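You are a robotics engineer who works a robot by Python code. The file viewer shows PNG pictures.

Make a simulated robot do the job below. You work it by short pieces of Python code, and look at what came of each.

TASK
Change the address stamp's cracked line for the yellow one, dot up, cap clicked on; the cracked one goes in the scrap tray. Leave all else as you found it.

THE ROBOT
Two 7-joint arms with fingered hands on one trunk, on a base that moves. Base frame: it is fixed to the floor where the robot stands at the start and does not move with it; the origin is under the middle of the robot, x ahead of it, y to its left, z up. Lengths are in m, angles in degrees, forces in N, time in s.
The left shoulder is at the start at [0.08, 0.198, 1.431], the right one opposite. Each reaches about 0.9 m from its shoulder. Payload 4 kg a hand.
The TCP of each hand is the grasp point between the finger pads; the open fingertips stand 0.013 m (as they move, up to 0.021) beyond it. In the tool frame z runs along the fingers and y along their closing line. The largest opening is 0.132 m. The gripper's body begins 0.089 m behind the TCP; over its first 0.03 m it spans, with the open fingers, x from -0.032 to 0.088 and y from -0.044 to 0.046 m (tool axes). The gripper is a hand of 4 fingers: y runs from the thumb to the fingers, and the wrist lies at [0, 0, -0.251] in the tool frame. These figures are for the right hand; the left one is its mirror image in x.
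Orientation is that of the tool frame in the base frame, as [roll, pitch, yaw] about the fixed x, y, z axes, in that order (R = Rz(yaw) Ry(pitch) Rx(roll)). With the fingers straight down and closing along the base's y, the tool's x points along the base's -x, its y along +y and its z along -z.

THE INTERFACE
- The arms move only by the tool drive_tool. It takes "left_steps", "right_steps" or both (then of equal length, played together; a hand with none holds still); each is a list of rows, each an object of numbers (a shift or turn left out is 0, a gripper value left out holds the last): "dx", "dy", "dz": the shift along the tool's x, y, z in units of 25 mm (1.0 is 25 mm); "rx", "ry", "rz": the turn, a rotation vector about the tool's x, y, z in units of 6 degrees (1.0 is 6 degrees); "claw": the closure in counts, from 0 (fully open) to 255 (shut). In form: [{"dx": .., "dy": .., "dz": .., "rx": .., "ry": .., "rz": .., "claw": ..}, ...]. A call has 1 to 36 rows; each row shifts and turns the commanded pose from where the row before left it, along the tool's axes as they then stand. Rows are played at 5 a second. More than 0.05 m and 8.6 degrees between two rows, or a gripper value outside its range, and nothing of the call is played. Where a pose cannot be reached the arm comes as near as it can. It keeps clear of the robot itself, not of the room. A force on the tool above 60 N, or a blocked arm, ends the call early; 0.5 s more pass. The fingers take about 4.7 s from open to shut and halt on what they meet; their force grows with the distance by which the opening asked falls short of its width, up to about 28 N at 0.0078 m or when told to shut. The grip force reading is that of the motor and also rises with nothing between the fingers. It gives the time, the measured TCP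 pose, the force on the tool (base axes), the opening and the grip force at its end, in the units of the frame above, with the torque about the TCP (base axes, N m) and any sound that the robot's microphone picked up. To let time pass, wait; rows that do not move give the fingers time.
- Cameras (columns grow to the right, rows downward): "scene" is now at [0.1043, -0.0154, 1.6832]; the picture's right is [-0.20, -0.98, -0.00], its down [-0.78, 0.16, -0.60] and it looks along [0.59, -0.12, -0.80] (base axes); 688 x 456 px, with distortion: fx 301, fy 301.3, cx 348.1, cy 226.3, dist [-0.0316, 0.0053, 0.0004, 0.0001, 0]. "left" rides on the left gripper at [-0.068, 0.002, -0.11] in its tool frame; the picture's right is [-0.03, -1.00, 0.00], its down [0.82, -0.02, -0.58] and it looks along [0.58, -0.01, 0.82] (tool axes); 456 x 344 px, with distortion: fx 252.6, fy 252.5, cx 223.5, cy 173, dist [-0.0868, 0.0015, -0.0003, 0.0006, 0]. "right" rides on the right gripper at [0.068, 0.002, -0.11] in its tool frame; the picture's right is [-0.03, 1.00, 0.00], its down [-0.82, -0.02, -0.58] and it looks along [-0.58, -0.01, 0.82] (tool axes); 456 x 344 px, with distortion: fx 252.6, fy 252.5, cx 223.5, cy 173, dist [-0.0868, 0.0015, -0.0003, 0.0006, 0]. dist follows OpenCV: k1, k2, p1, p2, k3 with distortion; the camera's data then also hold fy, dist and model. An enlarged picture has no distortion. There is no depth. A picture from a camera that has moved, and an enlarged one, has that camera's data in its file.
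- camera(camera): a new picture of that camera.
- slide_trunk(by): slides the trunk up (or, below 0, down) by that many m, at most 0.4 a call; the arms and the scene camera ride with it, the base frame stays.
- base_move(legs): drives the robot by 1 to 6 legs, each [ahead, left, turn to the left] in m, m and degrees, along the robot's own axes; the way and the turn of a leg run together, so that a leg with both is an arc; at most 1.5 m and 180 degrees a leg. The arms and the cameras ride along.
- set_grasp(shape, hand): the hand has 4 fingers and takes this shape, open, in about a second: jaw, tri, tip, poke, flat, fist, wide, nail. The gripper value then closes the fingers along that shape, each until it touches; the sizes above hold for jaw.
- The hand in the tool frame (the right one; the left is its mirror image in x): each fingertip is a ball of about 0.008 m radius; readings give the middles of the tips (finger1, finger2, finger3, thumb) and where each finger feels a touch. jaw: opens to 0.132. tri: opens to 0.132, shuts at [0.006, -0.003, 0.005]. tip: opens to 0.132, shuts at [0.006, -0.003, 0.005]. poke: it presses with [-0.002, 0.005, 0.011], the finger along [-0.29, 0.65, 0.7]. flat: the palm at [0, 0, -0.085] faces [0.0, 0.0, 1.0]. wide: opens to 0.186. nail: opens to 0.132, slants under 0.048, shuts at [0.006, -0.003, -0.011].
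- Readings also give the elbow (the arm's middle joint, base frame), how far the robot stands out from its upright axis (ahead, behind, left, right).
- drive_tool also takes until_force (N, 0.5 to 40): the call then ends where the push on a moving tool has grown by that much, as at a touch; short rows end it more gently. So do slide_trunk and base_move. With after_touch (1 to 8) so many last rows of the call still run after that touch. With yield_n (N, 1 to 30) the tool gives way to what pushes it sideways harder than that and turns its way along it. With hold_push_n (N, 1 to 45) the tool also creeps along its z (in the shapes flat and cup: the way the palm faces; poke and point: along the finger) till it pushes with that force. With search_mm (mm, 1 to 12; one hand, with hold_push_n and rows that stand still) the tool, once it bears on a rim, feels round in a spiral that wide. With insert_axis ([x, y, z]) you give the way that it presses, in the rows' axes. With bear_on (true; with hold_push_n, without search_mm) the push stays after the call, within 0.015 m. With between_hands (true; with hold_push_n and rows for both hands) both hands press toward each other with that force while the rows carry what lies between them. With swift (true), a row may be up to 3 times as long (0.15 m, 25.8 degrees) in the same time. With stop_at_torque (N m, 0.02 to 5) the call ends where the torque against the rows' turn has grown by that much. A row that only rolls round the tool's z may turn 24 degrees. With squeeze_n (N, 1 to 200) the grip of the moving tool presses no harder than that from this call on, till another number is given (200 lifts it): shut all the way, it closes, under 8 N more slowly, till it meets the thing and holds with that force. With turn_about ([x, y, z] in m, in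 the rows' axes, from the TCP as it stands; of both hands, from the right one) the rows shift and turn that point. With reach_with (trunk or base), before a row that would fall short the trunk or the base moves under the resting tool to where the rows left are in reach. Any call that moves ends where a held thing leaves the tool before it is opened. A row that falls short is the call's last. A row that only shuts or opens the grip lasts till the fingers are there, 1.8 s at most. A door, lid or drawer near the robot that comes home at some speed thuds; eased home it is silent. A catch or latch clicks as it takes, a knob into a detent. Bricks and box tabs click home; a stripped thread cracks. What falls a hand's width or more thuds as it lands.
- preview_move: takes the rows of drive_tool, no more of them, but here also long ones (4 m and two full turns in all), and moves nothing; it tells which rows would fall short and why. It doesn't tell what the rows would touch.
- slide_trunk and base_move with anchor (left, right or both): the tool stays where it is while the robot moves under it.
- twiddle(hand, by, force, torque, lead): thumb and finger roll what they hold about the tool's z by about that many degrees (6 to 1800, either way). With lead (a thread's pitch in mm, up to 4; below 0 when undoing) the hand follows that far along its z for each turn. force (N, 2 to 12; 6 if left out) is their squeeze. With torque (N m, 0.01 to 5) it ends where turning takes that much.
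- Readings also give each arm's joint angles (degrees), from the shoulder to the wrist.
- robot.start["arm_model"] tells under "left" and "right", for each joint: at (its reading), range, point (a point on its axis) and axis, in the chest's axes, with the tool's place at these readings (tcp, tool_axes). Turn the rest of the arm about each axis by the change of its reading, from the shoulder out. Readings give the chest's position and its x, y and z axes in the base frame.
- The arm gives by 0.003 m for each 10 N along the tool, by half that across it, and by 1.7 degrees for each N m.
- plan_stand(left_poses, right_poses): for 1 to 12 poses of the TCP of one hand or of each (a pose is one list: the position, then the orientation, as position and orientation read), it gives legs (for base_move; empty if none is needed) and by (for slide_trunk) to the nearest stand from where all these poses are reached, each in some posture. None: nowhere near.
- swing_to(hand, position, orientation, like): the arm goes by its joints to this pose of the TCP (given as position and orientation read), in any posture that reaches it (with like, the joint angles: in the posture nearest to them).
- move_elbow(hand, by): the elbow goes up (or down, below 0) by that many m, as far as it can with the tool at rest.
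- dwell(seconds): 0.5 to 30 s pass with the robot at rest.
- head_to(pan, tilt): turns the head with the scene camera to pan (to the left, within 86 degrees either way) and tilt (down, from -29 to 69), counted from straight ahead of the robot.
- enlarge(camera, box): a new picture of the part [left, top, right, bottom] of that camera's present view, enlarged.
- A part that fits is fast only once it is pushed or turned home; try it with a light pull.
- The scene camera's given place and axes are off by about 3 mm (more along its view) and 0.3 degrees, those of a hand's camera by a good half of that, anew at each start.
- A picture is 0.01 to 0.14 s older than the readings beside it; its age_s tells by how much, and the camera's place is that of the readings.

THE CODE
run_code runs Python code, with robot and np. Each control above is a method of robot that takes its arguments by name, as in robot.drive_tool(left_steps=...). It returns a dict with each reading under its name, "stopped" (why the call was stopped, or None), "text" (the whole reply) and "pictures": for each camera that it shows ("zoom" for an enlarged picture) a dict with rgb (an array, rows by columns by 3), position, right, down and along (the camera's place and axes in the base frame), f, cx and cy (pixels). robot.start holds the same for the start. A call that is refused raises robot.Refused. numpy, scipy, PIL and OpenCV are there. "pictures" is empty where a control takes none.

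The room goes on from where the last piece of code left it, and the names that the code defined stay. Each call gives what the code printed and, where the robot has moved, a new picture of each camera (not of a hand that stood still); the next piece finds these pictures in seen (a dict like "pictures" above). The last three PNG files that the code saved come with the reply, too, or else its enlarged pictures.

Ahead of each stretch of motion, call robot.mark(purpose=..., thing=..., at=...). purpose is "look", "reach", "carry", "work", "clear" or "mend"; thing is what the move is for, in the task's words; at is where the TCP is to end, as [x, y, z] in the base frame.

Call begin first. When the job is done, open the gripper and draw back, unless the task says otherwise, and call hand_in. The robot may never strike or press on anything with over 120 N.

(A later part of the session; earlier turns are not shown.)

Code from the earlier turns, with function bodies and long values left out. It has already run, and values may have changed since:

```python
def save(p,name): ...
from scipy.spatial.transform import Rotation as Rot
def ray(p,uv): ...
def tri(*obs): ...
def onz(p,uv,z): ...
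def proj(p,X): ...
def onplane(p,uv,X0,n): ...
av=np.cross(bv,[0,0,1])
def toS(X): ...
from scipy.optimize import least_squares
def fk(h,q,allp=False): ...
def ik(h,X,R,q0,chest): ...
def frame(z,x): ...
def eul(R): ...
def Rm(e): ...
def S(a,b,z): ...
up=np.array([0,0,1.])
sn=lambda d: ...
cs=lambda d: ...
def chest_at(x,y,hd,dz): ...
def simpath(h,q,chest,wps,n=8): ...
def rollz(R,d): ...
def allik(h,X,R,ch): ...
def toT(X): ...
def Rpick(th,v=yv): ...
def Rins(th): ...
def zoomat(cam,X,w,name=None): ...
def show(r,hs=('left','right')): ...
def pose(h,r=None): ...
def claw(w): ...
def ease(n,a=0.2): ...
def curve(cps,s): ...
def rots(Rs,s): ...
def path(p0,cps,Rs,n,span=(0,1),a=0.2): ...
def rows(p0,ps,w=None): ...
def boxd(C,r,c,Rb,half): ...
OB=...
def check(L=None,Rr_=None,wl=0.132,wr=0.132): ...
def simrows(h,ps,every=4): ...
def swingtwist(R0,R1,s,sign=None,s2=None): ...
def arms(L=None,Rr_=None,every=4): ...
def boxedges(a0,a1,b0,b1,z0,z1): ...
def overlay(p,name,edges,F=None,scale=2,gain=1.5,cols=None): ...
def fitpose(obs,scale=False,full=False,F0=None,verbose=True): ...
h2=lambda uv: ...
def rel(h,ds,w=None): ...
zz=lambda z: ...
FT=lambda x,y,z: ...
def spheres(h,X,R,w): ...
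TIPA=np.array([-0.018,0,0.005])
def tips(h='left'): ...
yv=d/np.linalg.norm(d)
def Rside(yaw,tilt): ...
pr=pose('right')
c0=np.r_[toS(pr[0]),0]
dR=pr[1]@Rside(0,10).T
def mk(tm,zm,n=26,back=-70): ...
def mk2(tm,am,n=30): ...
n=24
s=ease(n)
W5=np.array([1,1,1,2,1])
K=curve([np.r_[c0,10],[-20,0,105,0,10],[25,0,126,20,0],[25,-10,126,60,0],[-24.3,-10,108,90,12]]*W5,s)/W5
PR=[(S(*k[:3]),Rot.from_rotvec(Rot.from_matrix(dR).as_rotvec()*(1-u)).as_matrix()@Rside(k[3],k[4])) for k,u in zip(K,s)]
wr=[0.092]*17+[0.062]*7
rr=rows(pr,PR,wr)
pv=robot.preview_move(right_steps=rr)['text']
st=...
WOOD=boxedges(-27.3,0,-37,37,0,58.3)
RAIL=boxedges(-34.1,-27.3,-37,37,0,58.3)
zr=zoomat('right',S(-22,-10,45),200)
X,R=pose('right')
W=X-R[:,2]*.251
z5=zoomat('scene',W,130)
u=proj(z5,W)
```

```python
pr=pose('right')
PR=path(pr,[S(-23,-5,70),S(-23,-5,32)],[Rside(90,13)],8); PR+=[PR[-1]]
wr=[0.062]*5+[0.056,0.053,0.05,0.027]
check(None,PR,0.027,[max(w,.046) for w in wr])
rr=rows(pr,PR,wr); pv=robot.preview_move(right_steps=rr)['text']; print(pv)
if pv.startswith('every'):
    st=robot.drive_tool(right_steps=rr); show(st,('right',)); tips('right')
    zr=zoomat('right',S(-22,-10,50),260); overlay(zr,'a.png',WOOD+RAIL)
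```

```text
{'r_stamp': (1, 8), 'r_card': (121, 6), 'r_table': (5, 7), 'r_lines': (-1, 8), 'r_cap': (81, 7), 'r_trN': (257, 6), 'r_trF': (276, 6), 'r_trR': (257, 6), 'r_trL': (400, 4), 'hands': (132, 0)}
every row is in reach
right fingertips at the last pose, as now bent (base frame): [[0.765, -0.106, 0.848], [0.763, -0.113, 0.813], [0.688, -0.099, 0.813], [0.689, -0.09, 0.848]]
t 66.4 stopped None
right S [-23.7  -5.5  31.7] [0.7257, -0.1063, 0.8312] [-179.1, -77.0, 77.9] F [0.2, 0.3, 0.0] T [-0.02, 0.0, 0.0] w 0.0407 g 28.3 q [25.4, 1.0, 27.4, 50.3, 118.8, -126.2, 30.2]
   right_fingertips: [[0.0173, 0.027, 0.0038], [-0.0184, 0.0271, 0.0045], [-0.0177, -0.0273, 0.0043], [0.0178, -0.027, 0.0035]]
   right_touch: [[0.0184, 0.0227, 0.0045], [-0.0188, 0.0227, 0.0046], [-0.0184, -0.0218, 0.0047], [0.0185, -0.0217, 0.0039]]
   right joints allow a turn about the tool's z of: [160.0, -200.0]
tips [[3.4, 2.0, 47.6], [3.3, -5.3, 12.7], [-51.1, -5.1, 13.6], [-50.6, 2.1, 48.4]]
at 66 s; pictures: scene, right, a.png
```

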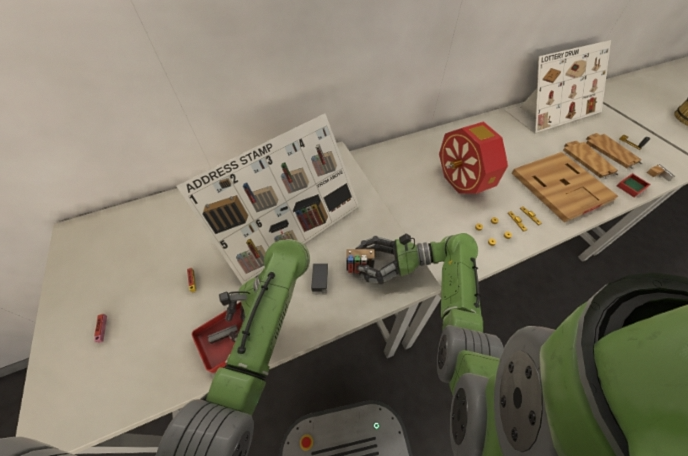

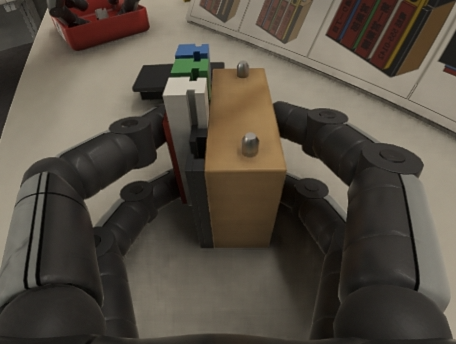

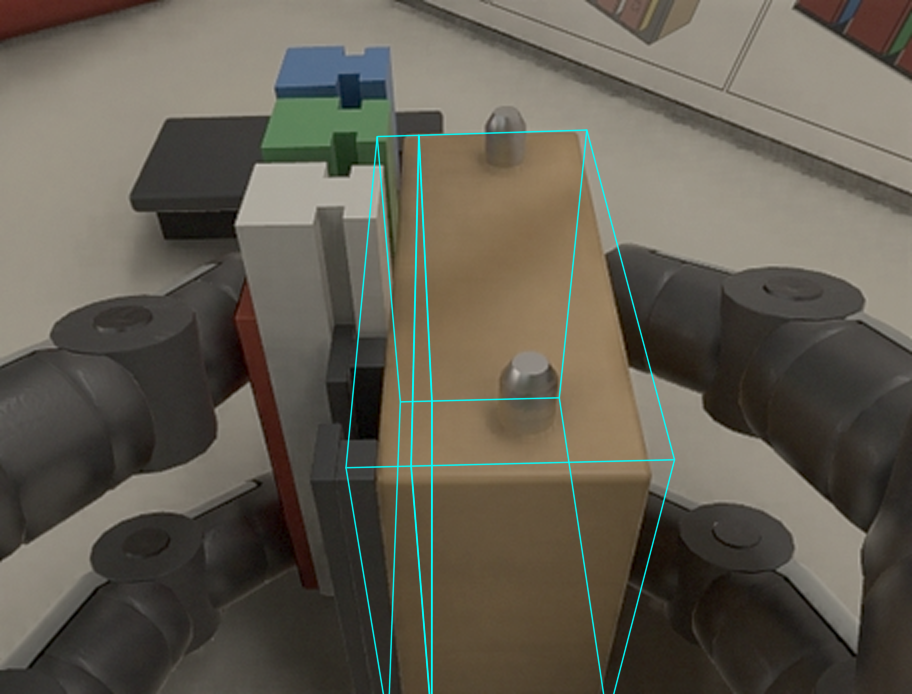

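```python
Ytop=np.array([0.742,0.3445,zz(14.8)]); th=35
R_pk=frame(yv*sn(th)-up*cs(th),up)
G=Ytop+yv*0.007; G[2]=zz(10.5)
OB['yellow']=(np.r_[(Ytop+yv*0.034)[:2],zz(8.6)],Rm([0,0,11]),np.array([.034,.0067,.0087]))
pl=pose('left'); Xe=G-R_pk@TIPA-yv*0.012+[0,0,0.028]; n=20; s=ease(n)
PL=list(zip(curve([pl[0],pl[0]+[0,0,0.06],Xe+[-0.04,-0.03,0.035],Xe],s),rots([pl[1],R_pk],(s-0.08)/0.9)))
check(PL,None,0.027,0.04); arms(PL,None)
rl=rows(pl,PL); pv=robot.preview_move(left_steps=rl)['text']; print(pv)
R_in=frame(av*cs(th)-up*sn(th),-up)
for sg in (1,-1):
    s=ease(30); Xi=S(-39,-25,128)-R_in@TIPA
    P2=list(zip(curve([Xe,Xe+[-0.02,0,0.08],[0.64,0.12,0.96],Xi+[0,0,0.04],Xi],s),swingtwist(R_pk,R_in,(s-0.05)/0.88,sign=sg)))
    arms(PL+P2,None,6); check(P2,None,0.006,0.04)
```

```text
{'l_stamp': (170, 0), 'l_card': (45, 15), 'l_table': (10, 0), 'l_lines': (155, 0), 'l_cap': (121, 0), 'l_trN': (1, 0), 'l_trF': (10, 0), 'l_trR': (7, 0), 'l_trL': (59, 19), 'l_yellow': (18, 19), 'hands': (181, 0)}
0 [-25. -30.  76.  47.  83. 153. -36.]  [0.0, 0.0]
4 [-20. -34.  82.  54.  83. 157. -34.]  [0.0, 0.0]
8 [ -5. -30.  68.  77.  99. 150. -17.]  [0.0, 0.0]
12 [  8. -21.  47.  96. 125. 132.  13.]  [0.0, 0.0]
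16 [ 17. -18.  32. 103. 151. 103.  48.]  [0.0, 0.0]
19 [ 18. -17.  29. 103. 155.  96.  55.]  [0.0, 0.0]
arm gap (0.25, 0)
every row is in reach
left fingertips at the last pose, as now bent (base frame): [[0.742, 0.321, 0.838], [0.771, 0.327, 0.859], [0.763, 0.368, 0.859], [0.734, 0.362, 0.838]]
0 [-25. -30.  76.  47.  83. 153. -36.]  [0.0, 0.0]
6 [-13. -34.  78.  66.  89. 155. -27.]  [0.0, 0.0]
12 [  8. -21.  47.  96. 125. 132.  13.]  [0.0, 0.0]
18 [ 18. -17.  29. 103. 155.  96.  55.]  [0.0, 0.0]
24 [ 17. -21.  35. 108. 152. 104.  43.]  [0.0, 0.0]
30 [ -1. -38.  41. 124. 146. 104.   4.]  [0.0, 0.0]
36 [-36. -42.  45. 121. 127.  99. -21.]  [0.0, 0.0]
42 [-54. -30.  50.  99. 117.  94. -59.]  [0.0, 0.0]
48 [-59. -19.  46.  83. 115.  85. -67.]  [0.0, 0.0]
49 [-59. -19.  46.  83. 115.  85. -67.]  [0.0, 0.0]
arm gap (0.056, 48)
{'l_stamp': (39, 29), 'l_card': (50, 7), 'l_table': (32, 0), 'l_lines': (19, 29), 'l_cap': (110, 20), 'l_trN': (105, 0), 'l_trF': (61, 0), 'l_trR': (98, 11), 'l_trL': (61, 0), 'l_yellow': (16, 0), 'hands': (24, 29)}
0 [-25. -30.  76.  47.  83. 153. -36.]  [0.0, 0.0]
6 [-13. -34.  78.  66.  89. 155. -27.]  [0.0, 0.0]
12 [  8. -21.  47.  96. 125. 132.  13.]  [0.0, 0.0]
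18 [ 18. -17.  29. 103. 155.  96.  55.]  [0.0, 0.0]
24 [ 17. -20.  34. 109. 152. 105.  58.]  [0.0, 0.0]
30 [ -1. -31.  31. 130. 144. 108. 118.]  [0.0, 0.0]
35 [-29. -15.   3. 147. 124. 115. 172.]  [8.1, 0.0]
36 [-33.  -7.   1. 147. 115. 127. 172.]  [29.3, 0.0]
37 [-38.  -0.  -1. 147. 104. 139. 172.]  [47.5, 0.0]
38 [-42.   6.  -4. 147.  92. 150. 172.]  [63.1, 0.0]
39 [-46.  12.  -8. 147.  81. 160. 172.]  [76.8, 0.0]
40 [-46.  16. -10. 147.  78. 164. 172.]  [91.9, 0.0]
41 [-44.  19. -11. 147.  79. 164. 172.]  [119.1, 0.0]
42 [-44.  22. -12. 147.  80. 164. 172.]  [153.9, 0.0]
43 [-43.  24. -12. 146.  80. 164. 172.]  [192.8, 0.0]
44 [-43.  25. -12. 145.  80. 164. 172.]  [230.9, 0.0]
45 [-44.  26. -12. 144.  80. 164. 172.]  [252.6, 0.0]
46 [-44.  27. -12. 142.  81. 164. 172.]  [260.3, 0.0]
47 [-44.  27. -12. 141.  82. 164. 172.]  [266.0, 0.0]
48 [-43.  27. -12. 141.  82. 164. 172.]  [269.1, 0.0]
49 [-43.  27. -12. 141.  83. 164. 172.]  [270.1, 0.0]
arm gap (0.056, 48)
{'l_stamp': (39, 29), 'l_card': (55, 3), 'l_table': (32, 0), 'l_lines': (19, 29), 'l_cap': (110, 20), 'l_trN': (105, 0), 'l_trF': (61, 0), 'l_trR': (94, 10), 'l_trL': (61, 0), 'l_yellow': (16, 0), 'hands': (24, 29)}
at 66 s; pictures: scene
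```

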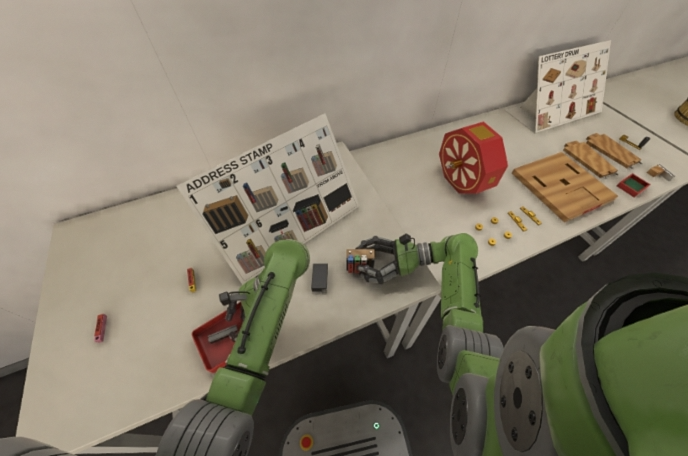

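```python
robot.mark(purpose='reach',thing='yellow line',at=list(map(float,G-R_pk@TIPA)))
st=robot.drive_tool(left_steps=rl); show(st,('left',))
LP=[(0,-5.65),(0,5.65),(3.5,5.65),(3.5,3.1),(6.6,3.1),(6.6,6.7),(14.8,6.7),(14.8,-6.7),(6.6,-6.7),(6.6,-3.1),(3.5,-3.1),(3.5,-5.65)]
# line model: a (0 = tongue back, negative to the face), b, z (0 bottom, 67.5 top)
LL=67.5
LINEM=[((-LP[i][0],LP[i][1],LL),(-LP[(i+1)%12][0],LP[(i+1)%12][1],LL)) for i in range(12)]+boxedges(-17.3,-17.3,-6.1,6.1,0,54.5)
RY=np.array([-up,np.cross(-yv,-up),-yv]).T
OY=Ytop-RY@np.array([-14.8,0,LL])/1000
FY=lambda a,b,z:OY+RY@np.array([a,b,z])/1000
zl=zoomat('left',FY(-10,0,40),150); overlay(zl,'a.png',LINEM,F=FY)
```

```text
t 70.7 stopped None
left S [-85.9 440.8  52.5] [0.7497, 0.3436, 0.852] [-179.9, -34.8, 10.8] F [-0.2, 0.1, 0.2] T [0.01, -0.03, 0.0] w 0.0272 g 0.1 q [17.5, -18.4, 31.5, 101.5, 155.0, 95.7, 54.7]
   left_fingertips: [[-0.0182, 0.0209, 0.0049], [0.0175, 0.0219, 0.0046], [0.0182, -0.0213, 0.005], [-0.0175, -0.0212, 0.0051]]
   right_touch: [[0.0181, 0.0231, 0.0041], [-0.018, 0.0231, 0.0042], [-0.0178, -0.0224, 0.0039], [0.0174, -0.0224, 0.0042]]
   left joints allow a turn about the tool's z of: [230.0, -110.0]
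at 71 s; pictures: scene, left, a.png
```

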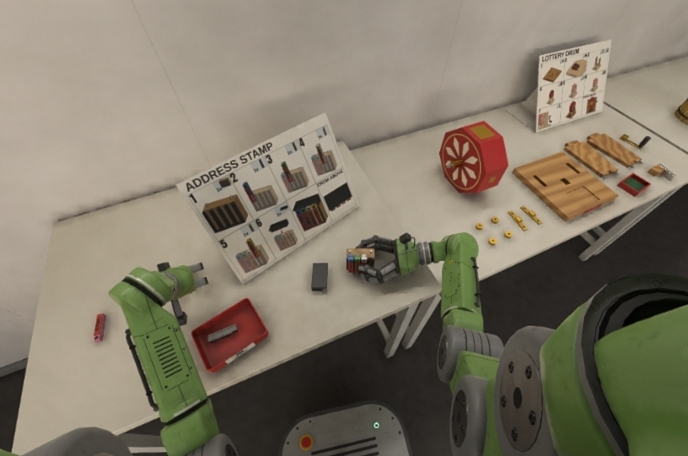

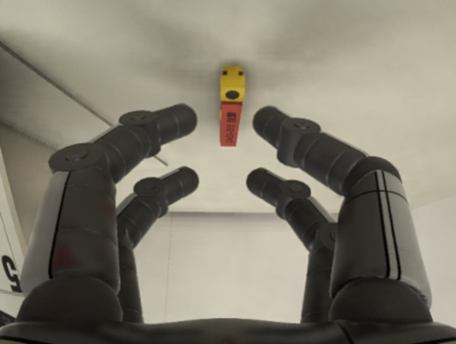

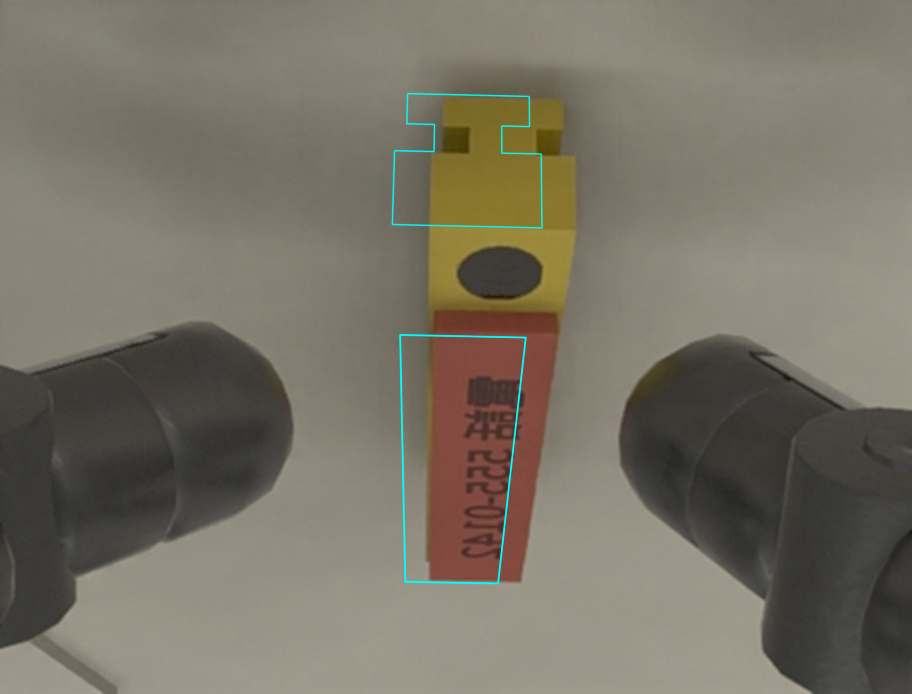

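```python
ob=[(zl,(0,5.65,LL),(443,97)),(zl,(0,-5.65,LL),(563,100)),(zl,(-6.6,6.7,LL),(431,153)),(zl,(-6.6,-6.7,LL),(574,156)),(zl,(-14.8,6.7,LL),(429,226)),(zl,(-14.8,-6.7,LL),(576,230)),
(zl,(-17.3,6.1,54.5),(433,330)),(zl,(-17.3,-6.1,54.5),(558,334)),(zl,(-17.3,6.1,0),(429,580)),(zl,(-17.3,-6.1,0),(521,582))]
OYn,RYn,_=fitpose(ob,F0=(OY,RY)); fitpose(ob,F0=(OY,RY),full=True)
zt=zoomat('scene',[0.58,0.23,0.82],70,'a.png')
print(proj(zl,pose('left')[0]+pose('left')[1]@TIPA)*2)
```

```text
x [ 1.11  3.46 -1.36 -0.12  0.    0.    0.  ] inS [ 1.36 -3.18 -1.75] rms 0.67
x [ 1.93  3.7  -1.51 19.89  0.   19.99  0.49] inS [ 1.51 -3.27 -2.59] rms 0.56
[437.1539 423.713 ]
at 71 s; pictures: a.png
```

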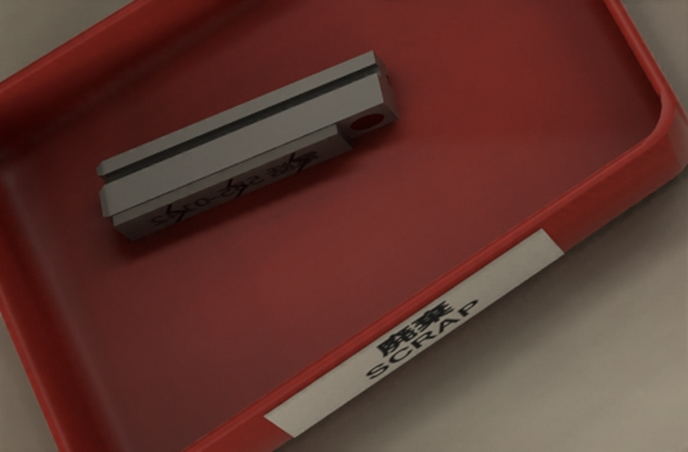

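```python
pl=pose('left'); G2=G+np.array([0.0013,0.0015,-0.0013]); Xe=G2-pl[1]@TIPA
PL=path(pl,[Xe+[0,0,0.012],Xe],[pl[1]],6)
st=robot.drive_tool(left_steps=rows(pl,PL,0.021),until_force=4); show(st,('left',))
zl=zoomat('left',FY(-10,0,55),130); overlay(zl,'a.png',[])
```

```text
t 72.5 stopped None
left S [-74.1 448.8  25.1] [0.7629, 0.3492, 0.8246] [-179.9, -34.9, 10.6] F [0.4, -0.7, 2.1] T [-0.04, 0.01, -0.01] w 0.0221 g 0.1 q [17.8, -15.7, 28.1, 97.4, 157.8, 89.5, 56.7]
   left_fingertips: [[-0.0182, 0.0179, 0.0053], [0.0173, 0.0179, 0.0049], [0.0177, -0.0181, 0.0052], [-0.0175, -0.0187, 0.0047]]
   left_touch: [[-0.023, 0.0171, 0.014], -, -, -]
   right_touch: [[0.0185, 0.0222, 0.0039], [-0.0187, 0.0231, 0.0058], [-0.0178, -0.0212, 0.0031], [0.0179, -0.0222, 0.0042]]
   left joints allow a turn about the tool's z of: [230.0, -110.0]
at 73 s; pictures: scene, left, a.png
```

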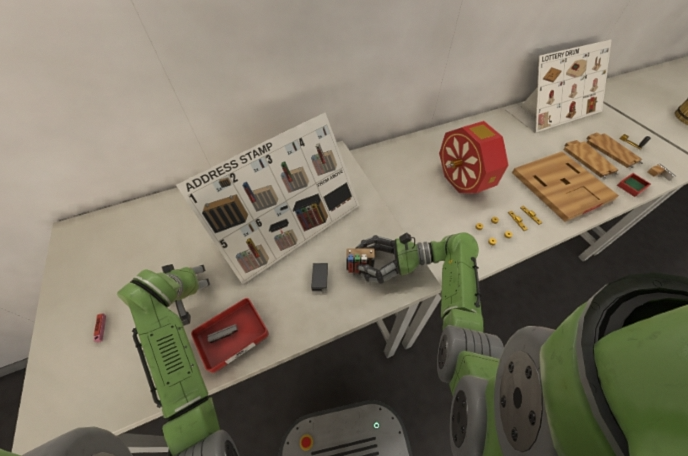

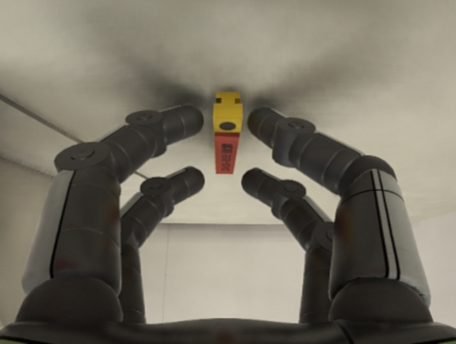

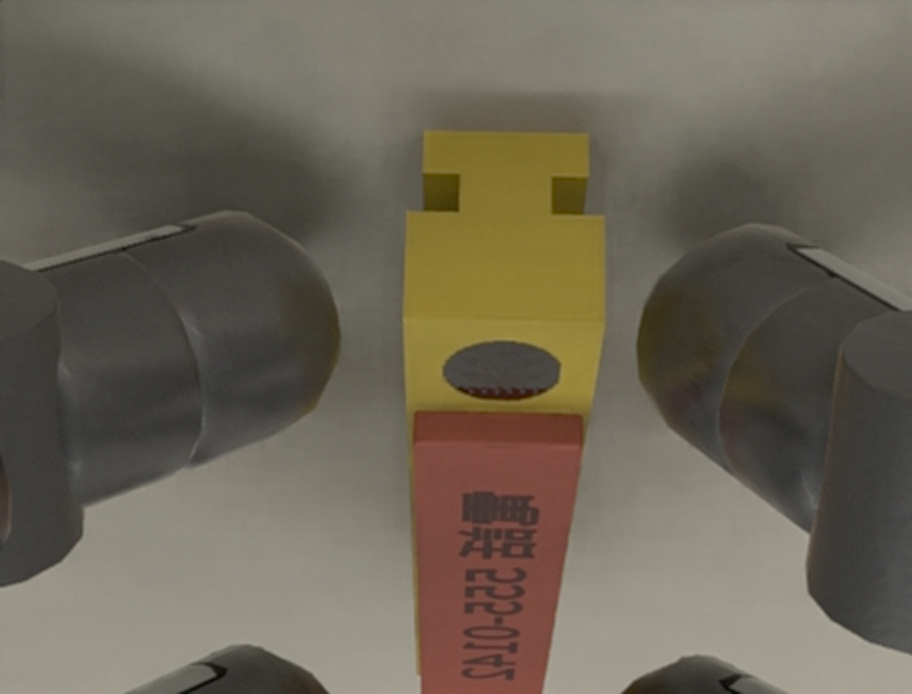

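```python
st=robot.drive_tool(left_steps=rel('left',[(0,0,1.0),(0,0,0)],0.0),squeeze_n=20); show(st,('left',))
zl=zoomat('left',FY(-10,0,40),130); overlay(zl,'a.png',[])
```

```text
t 73.4 stopped None
left S [-76.4 449.8  26.3] [0.7608, 0.3506, 0.8258] [-179.9, -34.8, 10.7] F [-0.2, -0.6, 1.1] T [-0.06, 0.02, -0.03] w 0.0074 g 0.0 q [17.9, -15.6, 28.2, 97.4, 157.7, 89.8, 56.5]
   left_fingertips: [[-0.0179, 0.0146, 0.005], [0.0184, 0.01, 0.0054], [0.018, -0.0101, 0.0052], [-0.0183, -0.0132, 0.0053]]
   left_touch: [[-0.0197, 0.0089, 0.0094], -, -, [-0.0186, -0.0058, 0.0059]]
   right_touch: [[0.0171, 0.0228, 0.0044], [-0.0184, 0.0226, 0.0048], [-0.0176, -0.0223, 0.004], [0.0183, -0.0222, 0.0038]]
   left joints allow a turn about the tool's z of: [230.0, -110.0]
at 73 s; pictures: scene, left, a.png
```

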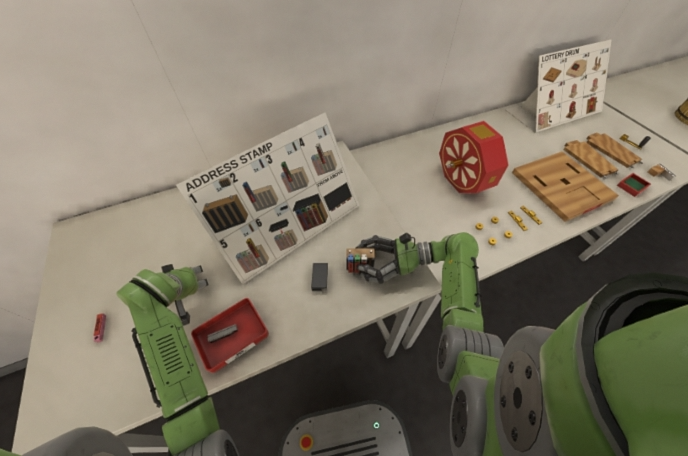

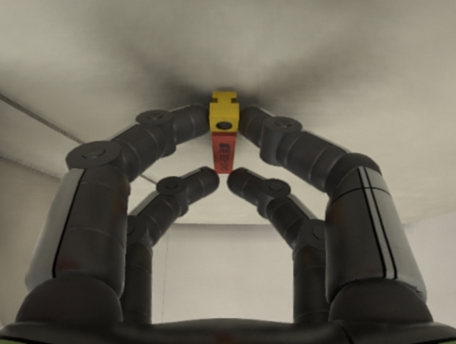

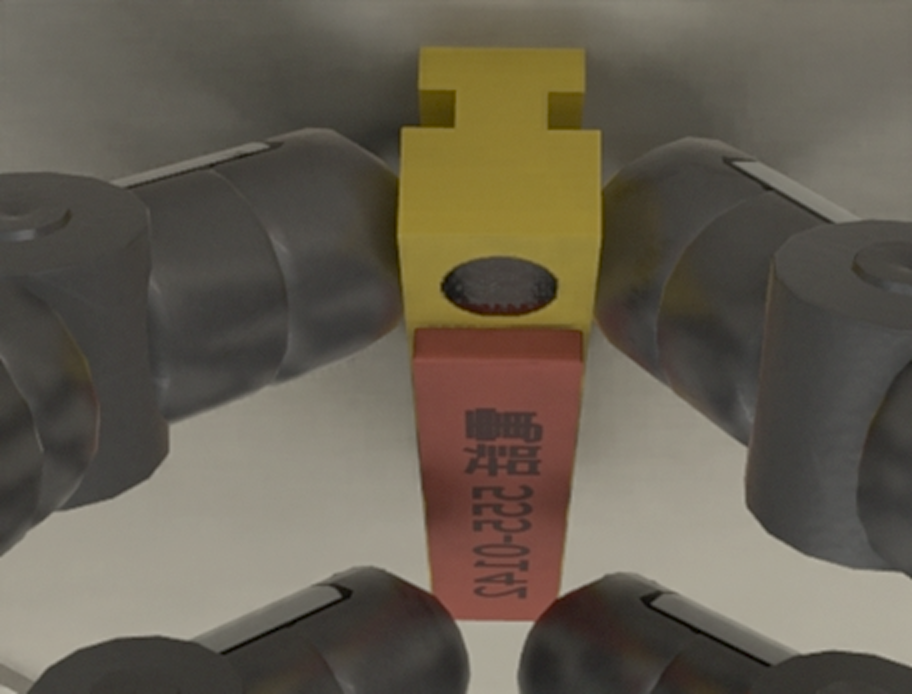

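```python
st=robot.drive_tool(left_steps=[{'claw':255},{'claw':255}],squeeze_n=20); show(st,('left',))
zl=zoomat('left',FY(-10,0,40),130); overlay(zl,'a.png',[])
```

```text
t 74.3 stopped None
left S [-76.2 449.9  26.1] [0.761, 0.3507, 0.8256] [-179.8, -34.8, 10.6] F [0.7, 0.0, 0.2] T [0.01, 0.03, 0.02] w 0.0058 g 11.5 q [17.9, -15.6, 28.2, 97.4, 157.7, 89.6, 56.5]
   left_mean force: [0.01, -0.11, 0.17]
   left_fingertips: [[-0.0186, 0.0117, 0.0051], [0.0183, 0.0046, 0.0036], [0.0177, -0.0062, 0.0047], [-0.0179, -0.0118, 0.0055]]
   left_touch: [[-0.0178, 0.007, 0.0051], -, -, [-0.0177, -0.0058, 0.0054]]
   right_mean force: [-0.07, -0.19, 0.04]
   right_touch: [[0.0186, 0.0226, 0.0033], [-0.0188, 0.023, 0.0052], [-0.0182, -0.0222, 0.0041], [0.0186, -0.0216, 0.0042]]
   left joints allow a turn about the tool's z of: [230.0, -110.0]
at 74 s; pictures: scene, a.png
```

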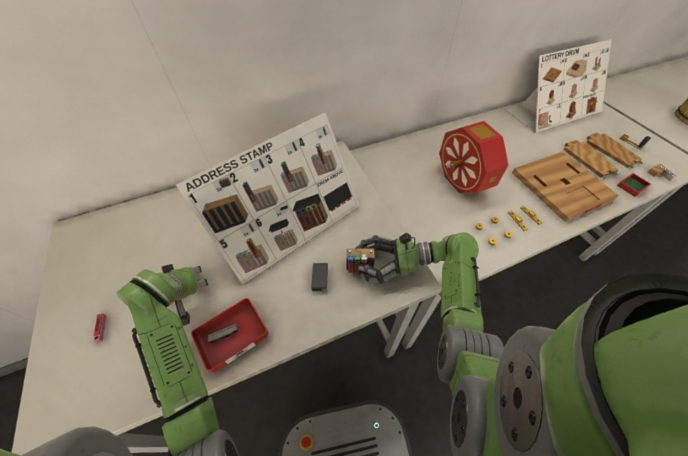

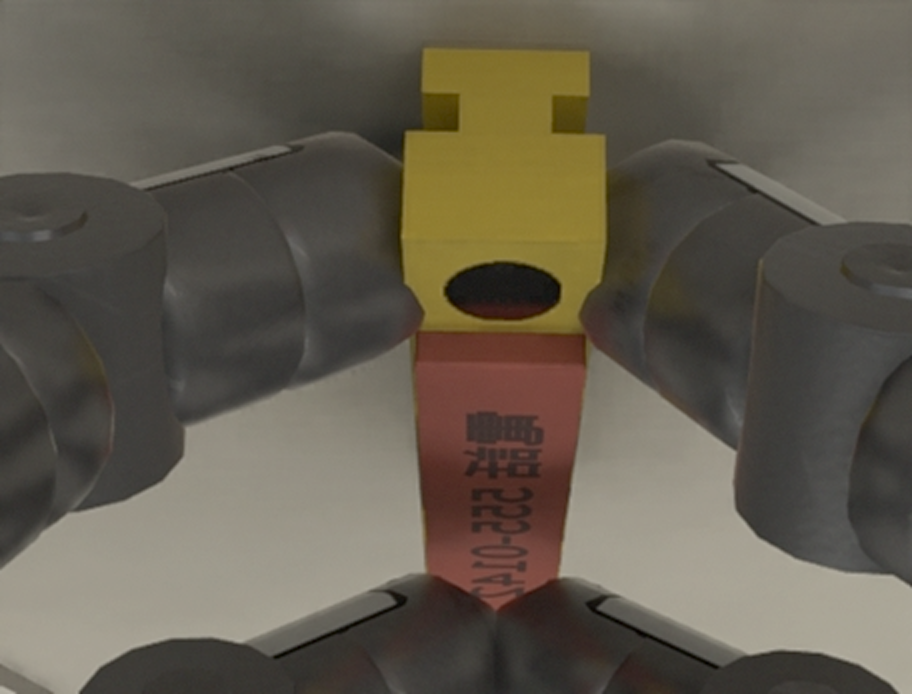

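```python
ob=[(zl,(0,5.65,LL),(423,47)),(zl,(0,-5.65,LL),(589,51)),(zl,(-6.6,6.7,LL),(405,129)),(zl,(-6.6,-6.7,LL),(605,134)),(zl,(-14.8,6.7,LL),(402,238)),(zl,(-14.8,-6.7,LL),(606,242)),
(zl,(-17.3,6.1,54.5),(416,361)),(zl,(-17.3,-6.1,54.5),(585,365))]
OYn,RYn,_=fitpose(ob,F0=(OY,RY))
pl=pose('left'); YT=(pl[1].T@(OYn-pl[0])+[0,0.0015,0],pl[1].T@RY); print(YT)
zr=zoomat('right',S(-22,-20,40),300); overlay(zr,'a.png',[],gain=1.8)
zs6=zoomat('scene',S(-25,-10,60),48); overlay(zs6,'b.png',[],gain=1.8)
```

```text
x [0.85 3.23 0.49 0.13 0.   0.   0.  ] inS [-0.49 -3.01 -1.45] rms 0.68
(array([0.0257, 0.0008, 0.0491]), array([[-0.5707,  0.0053, -0.8211],
       [ 0.0029,  1.    ,  0.0045],
       [ 0.8211,  0.0002, -0.5707]]))
at 74 s; pictures: a.png, b.png
```

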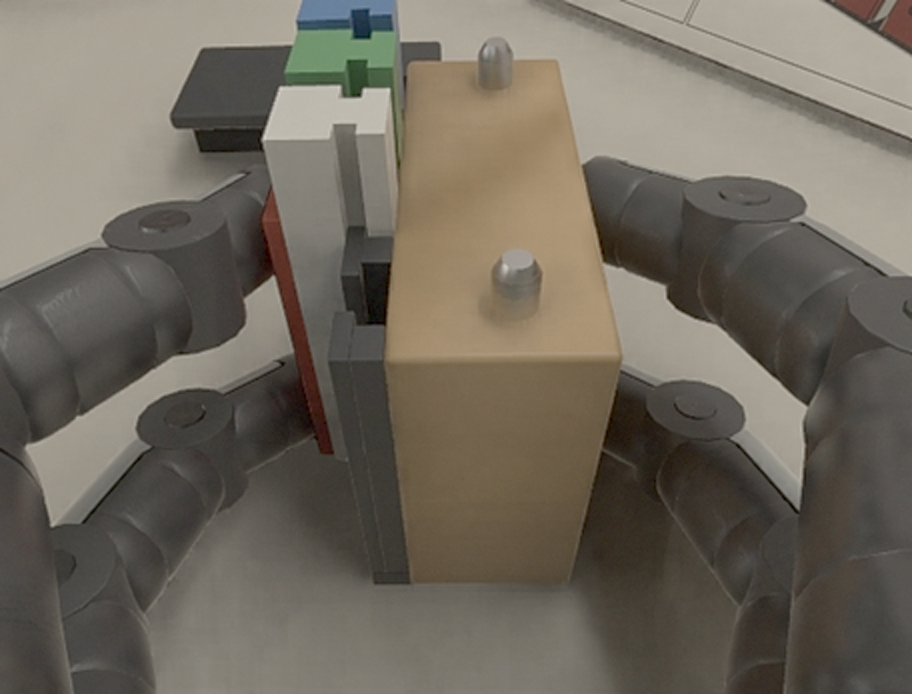

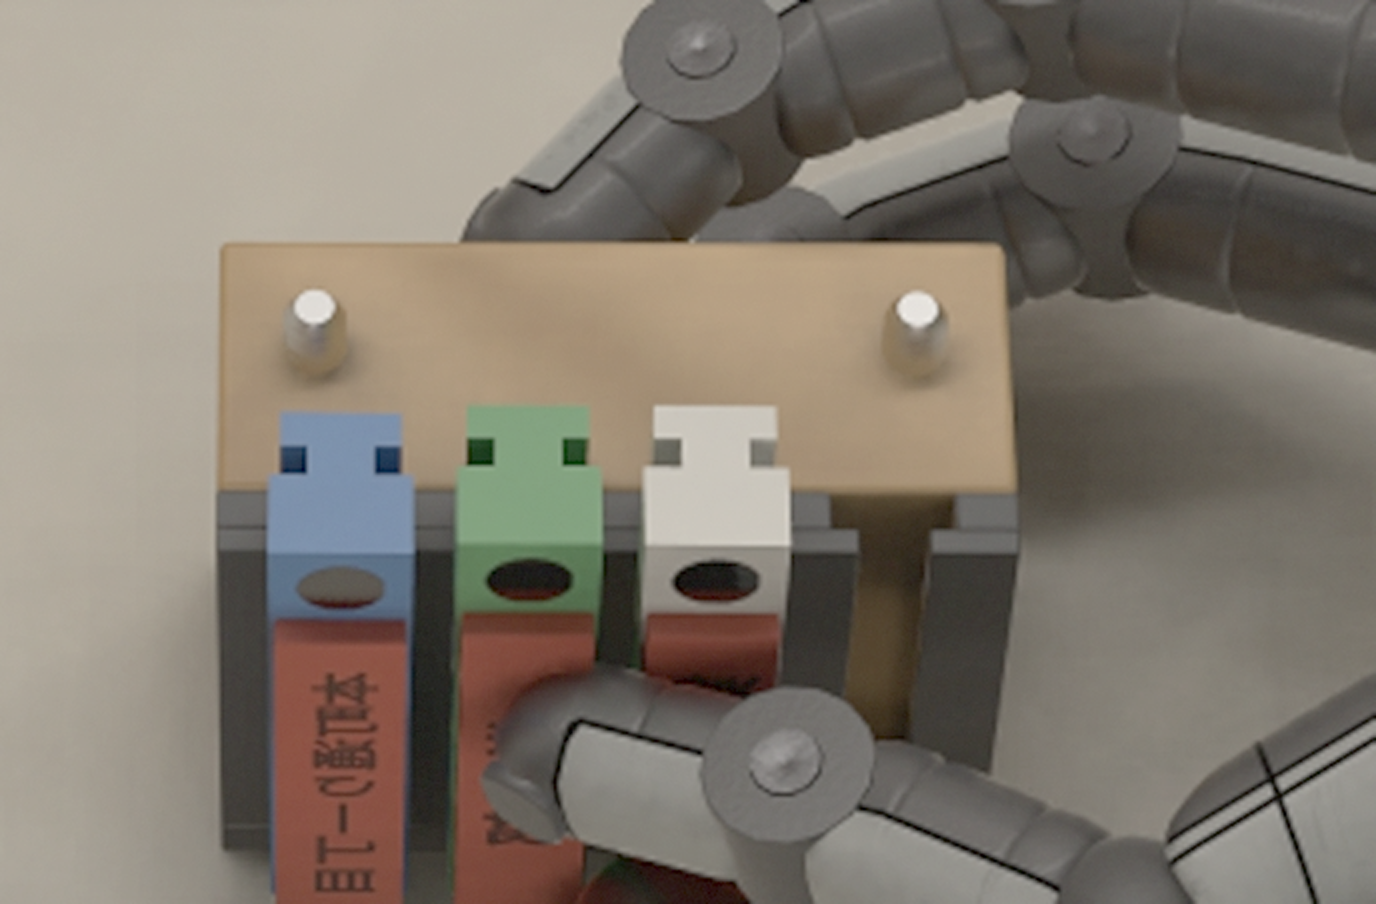

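```python
zr6=zr
oH=[(zr6,(0,-37,58.3),(623,358)),(zr6,(-27.3,-37,58.3),(385,360)),(zr6,(0,-37,0),(569,582)),(zr6,(-27.3,-37,0),(411,583)),(zr6,(-34,-37,0),(374,584)),(zr6,(-34,-37,58.3),(328,360)),(zr6,(0,37,58.3),(558,59)),(zr6,(-27.3,37,58.3),(408,60))]
fitpose(oH,full=True); OH,RH,_=fitpose(oH)
oS=[(zs6,(0,37,58.3),(220,242)),(zs6,(0,-37,58.3),(1003,242)),(zs6,(-27.3,-37,58.3),(1018,492)),(zs6,(-27.3,37,58.3),(218,490))]
fitpose(oS)
FH=lambda a,b,z:OH+RH@np.array([a,b,z])/1000
toH=lambda X:(np.array(X)-OH)@RH*1000
R_in=RH@YT[1].T; Xi=FH(-28,-28.5,70)-R_in@YT[0]; print(eul(R_in),toS(Xi))
n=30; s=ease(n)
PL=list(zip(curve([pl[0],pl[0]+[0,0,0.02],pl[0]+[-0.03,-0.01,0.11],[0.63,0.12,0.95],Xi+[-0.01,0,0.045],Xi],s),swingtwist(pl[1],R_in,(s-0.05)/0.88,sign=1)))
check(PL,None,0.006,0.04); arms(PL,None,6)
B=np.array([X+R@YT[0] for X,R in PL]); print({k:round(1000*boxd(B[2:],np.zeros(len(B)-2),*o)) for k,o in OB.items()}); print(toH(B[-7:]).round())
rl=rows(pl,PL); pv=robot.preview_move(left_steps=rl)['text']; print(pv)
```

```text
x [-3.3  -2.9   1.79 -0.85 -0.    0.02  0.23] inS [-2.69 -3.48  1.79] rms 0.3
x [-3.11 -2.97  1.84 -0.93  0.    0.    0.  ] inS [-2.48 -3.5   1.84] rms 0.39
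x [ 2.39 -2.61 -5.11 -0.59  0.    0.    0.  ] inS [ 2.84 -2.11 -5.11] rms 0.21
[179.5527  55.1983 167.5483] [-56.5673 -32.095  120.9521]
{'l_stamp': (45, 29), 'l_card': (51, 8), 'l_table': (6, 0), 'l_lines': (24, 29), 'l_cap': (112, 20), 'l_trN': (103, 0), 'l_trF': (35, 0), 'l_trR': (94, 12), 'l_trL': (35, 0), 'l_yellow': (-6, 0), 'hands': (26, 29)}
0 [ 18. -15.  28.  97. 158.  90.  56.]  [0.0, 0.0]
6 [ 18. -24.  40. 108. 154. 106.  24.]  [0.0, 0.0]
12 [ -6. -43.  41. 126. 146.  98.  -8.]  [0.0, 0.0]
18 [-45. -43.  47. 118. 123.  97. -32.]  [0.0, 0.0]
24 [-59. -26.  52.  91. 115.  91. -71.]  [0.0, 0.0]
29 [-60. -19.  47.  83. 115.  85. -68.]  [0.0, 0.0]
arm gap (0.05, 29)
{'stamp': 14, 'card': 24, 'table': 19, 'lines': 0, 'cap': 89, 'trN': 128, 'trF': 87, 'trR': 87, 'trL': 160, 'yellow': 2}
[[-60.  17. 106.]
 [-49.  -0. 102.]
 [-40. -14.  96.]
 [-34. -24.  87.]
 [-30. -28.  78.]
 [-28. -29.  72.]
 [-28. -28.  70.]]
Traceback (most recent call last):
  File "code55", line 14, in <module>
    rl=rows(pl,PL); pv=robot.preview_move(left_steps=rl)['text']; print(pv)
  File "code16", line 30, in rows
    assert np.linalg.norm(d)<2 and np.linalg.norm(rv)*6<8.6,(i,d,rv*6)
           ^^^^^^^^^^^^^^^^^^^^^^^^^^^^^^^^^^^^^^^^^^^^^^^^
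AssertionError: (5, array([ 0.2551,  0.0422, -0.881 ]), array([-0.6327,  0.924 ,  8.5306]))
at 74 s; pictures: none, as the robot has not moved
```

```python
OB.pop('yellow',None)
Xi=FH(-27,-28,68)-R_in@YT[0]
n=35; s=ease(n,0.17)
PL=list(zip(curve([pl[0],pl[0]+[0,0,0.02],pl[0]+[-0.06,-0.01,0.11],[0.62,0.12,0.95],Xi+[-0.008,0,0.055],Xi],s),swingtwist(pl[1],R_in,(s-0.05)/0.88,sign=1)))
check(PL,None,0.006,0.04)
B=np.array([X+R@YT[0] for X,R in PL]); print({k:round(1000*boxd(B[2:],np.zeros(len(B)-2),*o)) for k,o in OB.items()}); print(toH(B[-7:]).round())
rl=rows(pl,PL); pv=robot.preview_move(left_steps=rl)['text']; print(pv)
if pv.startswith('every'):
    robot.mark(purpose='carry',thing='yellow line',at=list(map(float,Xi)))
    st=robot.drive_tool(left_steps=rl); show(st,('left',))
```

```text
{'l_stamp': (43, 34), 'l_card': (57, 3), 'l_table': (5, 0), 'l_lines': (22, 34), 'l_cap': (117, 24), 'l_trN': (103, 0), 'l_trF': (35, 0), 'l_trR': (95, 15), 'l_trL': (35, 0), 'hands': (24, 34)}
{'stamp': 12, 'card': 44, 'table': 16, 'lines': -1, 'cap': 92, 'trN': 119, 'trF': 84, 'trR': 84, 'trL': 140}
[[-52.   4. 109.]
 [-42.  -9. 102.]
 [-35. -20.  93.]
 [-31. -26.  83.]
 [-28. -28.  75.]
 [-27. -28.  70.]
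 [-27. -28.  68.]]
every row is in reach
left fingertips at the last pose, as now bent (base frame): [[0.707, -0.118, 0.929], [0.685, -0.121, 0.9], [0.683, -0.131, 0.9], [0.702, -0.142, 0.929]]
t 81.9 stopped None
left S [-53.5 -32.8 117.2] [0.6913, -0.1275, 0.9167] [179.1, 55.4, 167.3] F [0.2, -0.1, -0.9] T [-0.03, 0.01, 0.02] w 0.0057 g 19.9 q [-60.0, -18.7, 46.3, 82.6, 115.0, 84.8, -67.4]
   left_fingertips: [[-0.0186, 0.0117, 0.0051], [0.0183, 0.0046, 0.0036], [0.0187, -0.0046, 0.0042], [-0.018, -0.0108, 0.0055]]
   left_touch: [[-0.0179, 0.007, 0.0052], -, -, [-0.0183, -0.006, 0.0057]]
   right_touch: [[0.0183, 0.0226, 0.0039], [-0.0183, 0.023, 0.0049], [-0.0179, -0.0215, 0.0039], [0.0178, -0.022, 0.0046]]
   left joints allow a turn about the tool's z of: [110.0, -240.0]
at 82 s; pictures: scene, left
```

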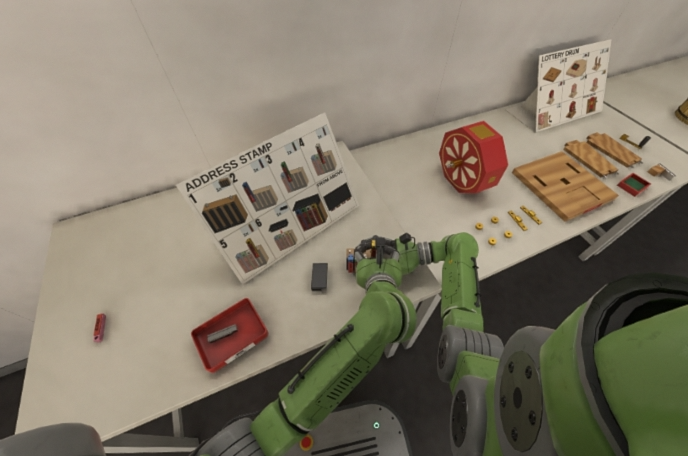

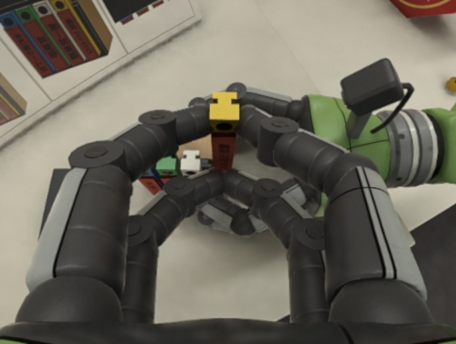

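```python
Rfull=robot.camera(camera='right')['pictures']['right']; overlay(Rfull,'a.png',[],gain=1.8)
zr=zoomat('right',FH(-33,-27,66),130); overlay(zr,'b.png',[],gain=2)
zl=robot.enlarge(camera='left',box=[150,85,280,183])['pictures']['zoom']; overlay(zl,'c.png',[],gain=2)
```

```text
at 82 s; pictures: a.png, b.png, c.png
```

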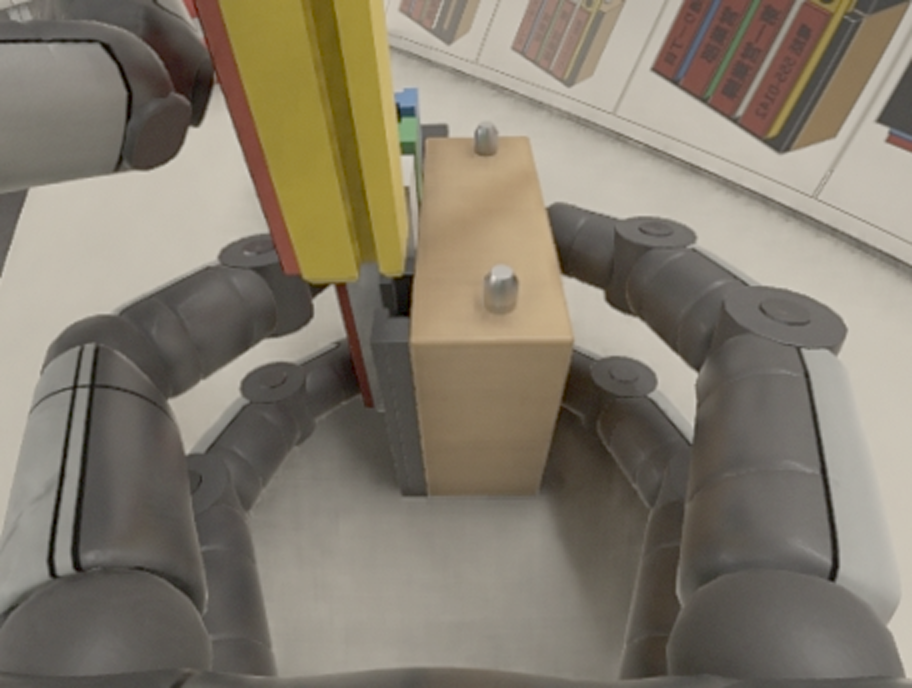

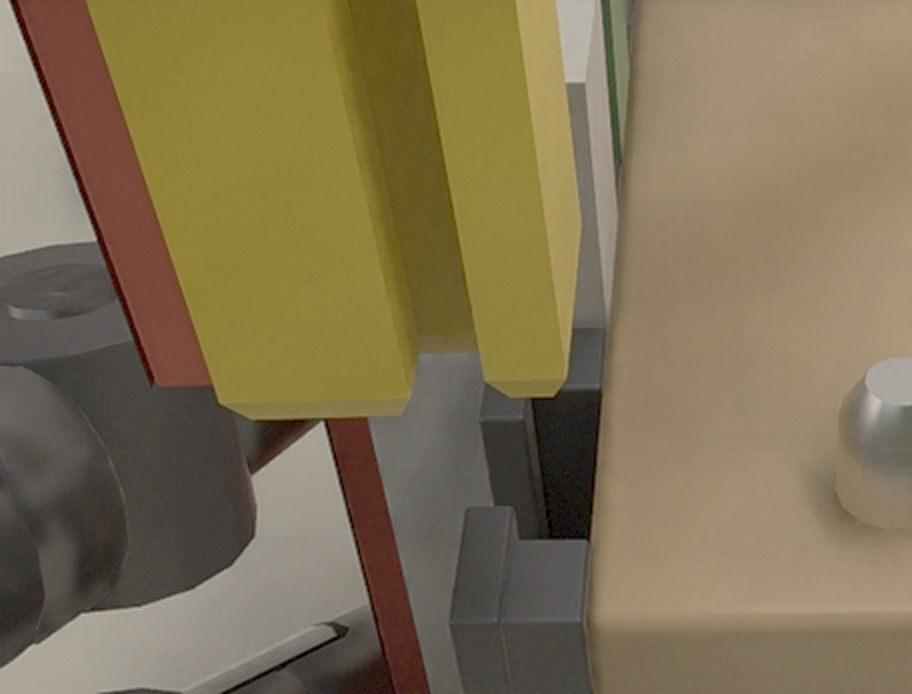

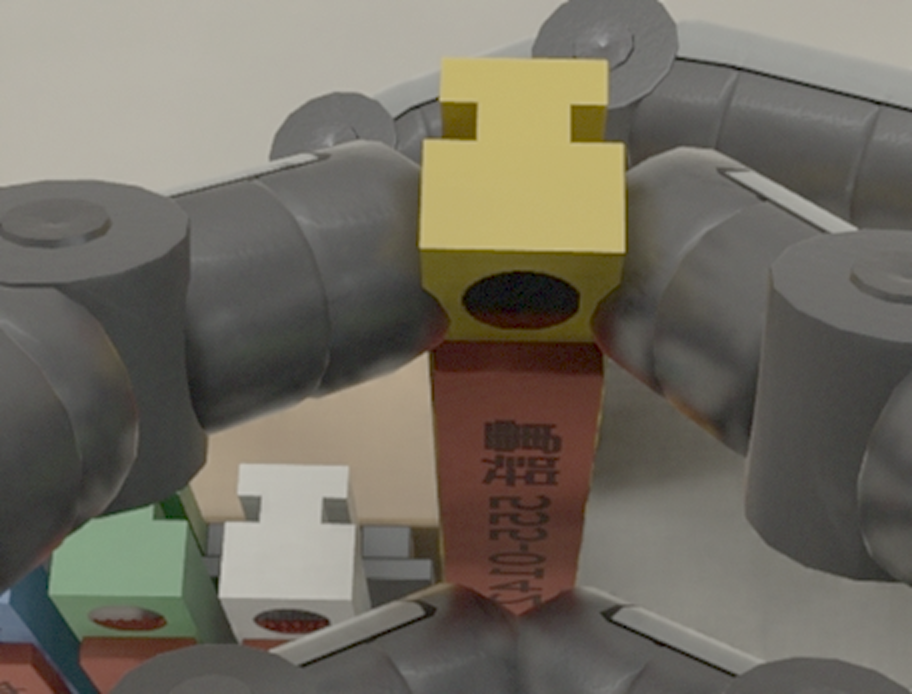

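```python
def camH(p,Oh,Rh):
    q=dict(p); q['position']=(np.array(p['position'])-Oh)@Rh
    for k in ('right','down','along'): q[k]=np.array(p[k])@Rh
    return q
RC={k:camH(zr6,OH,RH)[k] for k in ('position','right','down','along')}
def rcam(p): q=dict(p); q.update(RC); return q
MM=lambda a,b,z:np.array([a,b,z])/1000
def fit6(obs,x0,prior=1e-3):
    def f(x):
        R=Rm(x[3:]); out=[]
        for p,m,uv in obs:
            if m[2] is None:
                u0=proj(p,(x[:3]+R@[m[0],m[1],0])/1000); u1=proj(p,(x[:3]+R@[m[0],m[1],25])/1000); d=(u1-u0)/np.linalg.norm(u1-u0); e=h2(uv)-u0
                out.append(d[0]*e[1]-d[1]*e[0])
            else: out+=list(proj(p,(x[:3]+R@np.array(m))/1000)-h2(uv))
        return np.r_[out,(x-x0)*prior]
    s_=least_squares(f,np.array(x0,float)); print('pose',s_.x.round(2),'rms',np.sqrt(np.mean(s_.fun[:-6]**2)).round(2)); return s_.x
c=rcam(zr)
print('slot chk',[ (proj(c,MM(*m))*2+.5).round() for m in [(-34,-28.9,58.3),(-31.3,-31.5,58.3),(-34,-37,58.3),(-34,-22.1,58.3),(-27.3,-19.5,58.3)]])
oR=[(c,(0,-5.65,1.2),(569,378)),(c,(-3.5,-5.65,1.2),(484,378)),(c,(0,5.65,1.2),(582,225)),(c,(-14.8,-6.7,1.2),(218,401)),(c,(-6.6,-6.7,1.2),(411,400)),
(c,(0,-5.65,None),(516,0)),(c,(-3.5,-5.65,None),(418,0)),(c,(0,5.65,None),(556,0)),(c,(-14.8,-6.7,None),(88,0))]
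oHL=[(zl,(-27.3,-19.5,58.3),(412,527)),(zl,(-31.3,-22.1,58.3),(433,561)),(zl,(-34,-22.1,58.3),(433,583)),(zl,(-27.3,-2.85,74),(239,464)),(zl,(-27.3,-14.15,74),(349,466)),(zl,(-42.1,-1.8,74),(219,597)),(zl,(-42.1,-15.2,74),(355,599)),(zl,(-42.1,15.2,74),(50,594)),(zl,(-42.1,1.8,74),(186,596))]
OHL,RHL,_=fitpose(oHL,F0=(OH,RH)); c=camH(zl,OHL,RHL)
oL=[(c,(0,5.65,LL),(442,58)),(c,(0,-5.65,LL),(607,60)),(c,(-6.6,6.7,LL),(423,139)),(c,(-6.6,-6.7,LL),(623,143)),(c,(-14.8,6.7,LL),(420,248)),(c,(-14.8,-6.7,LL),(625,252)),
(c,(-17.3,6.1,None),(435,370)),(c,(-17.3,6.1,None),(446,580)),(c,(-17.3,-6.1,None),(601,372)),(c,(-17.3,-6.1,None),(573,582))]
x0=np.array([-28,-28,66,0,0,0.]); fit6(oR,x0); fit6(oL,x0); xl=fit6(oR+oL,x0)
```

```text
slot chk [array([466., 507.]), array([513., 542.]), array([448., 624.]), array([479., 420.]), array([604., 387.])]
x [ 2.41  1.49 -2.97 -0.1   0.    0.    0.  ] inS [ 2.04  1.96 -2.97] rms 0.58
pose [-26.96 -30.34  71.4   -0.83  -0.75   0.17] rms 0.62
pose [-24.45 -30.46  70.7    0.4   -1.79   0.34] rms 0.39
pose [-26.98 -30.42  71.54   0.45  -0.27   0.24] rms 0.84
at 82 s; pictures: none, as the robot has not moved
```

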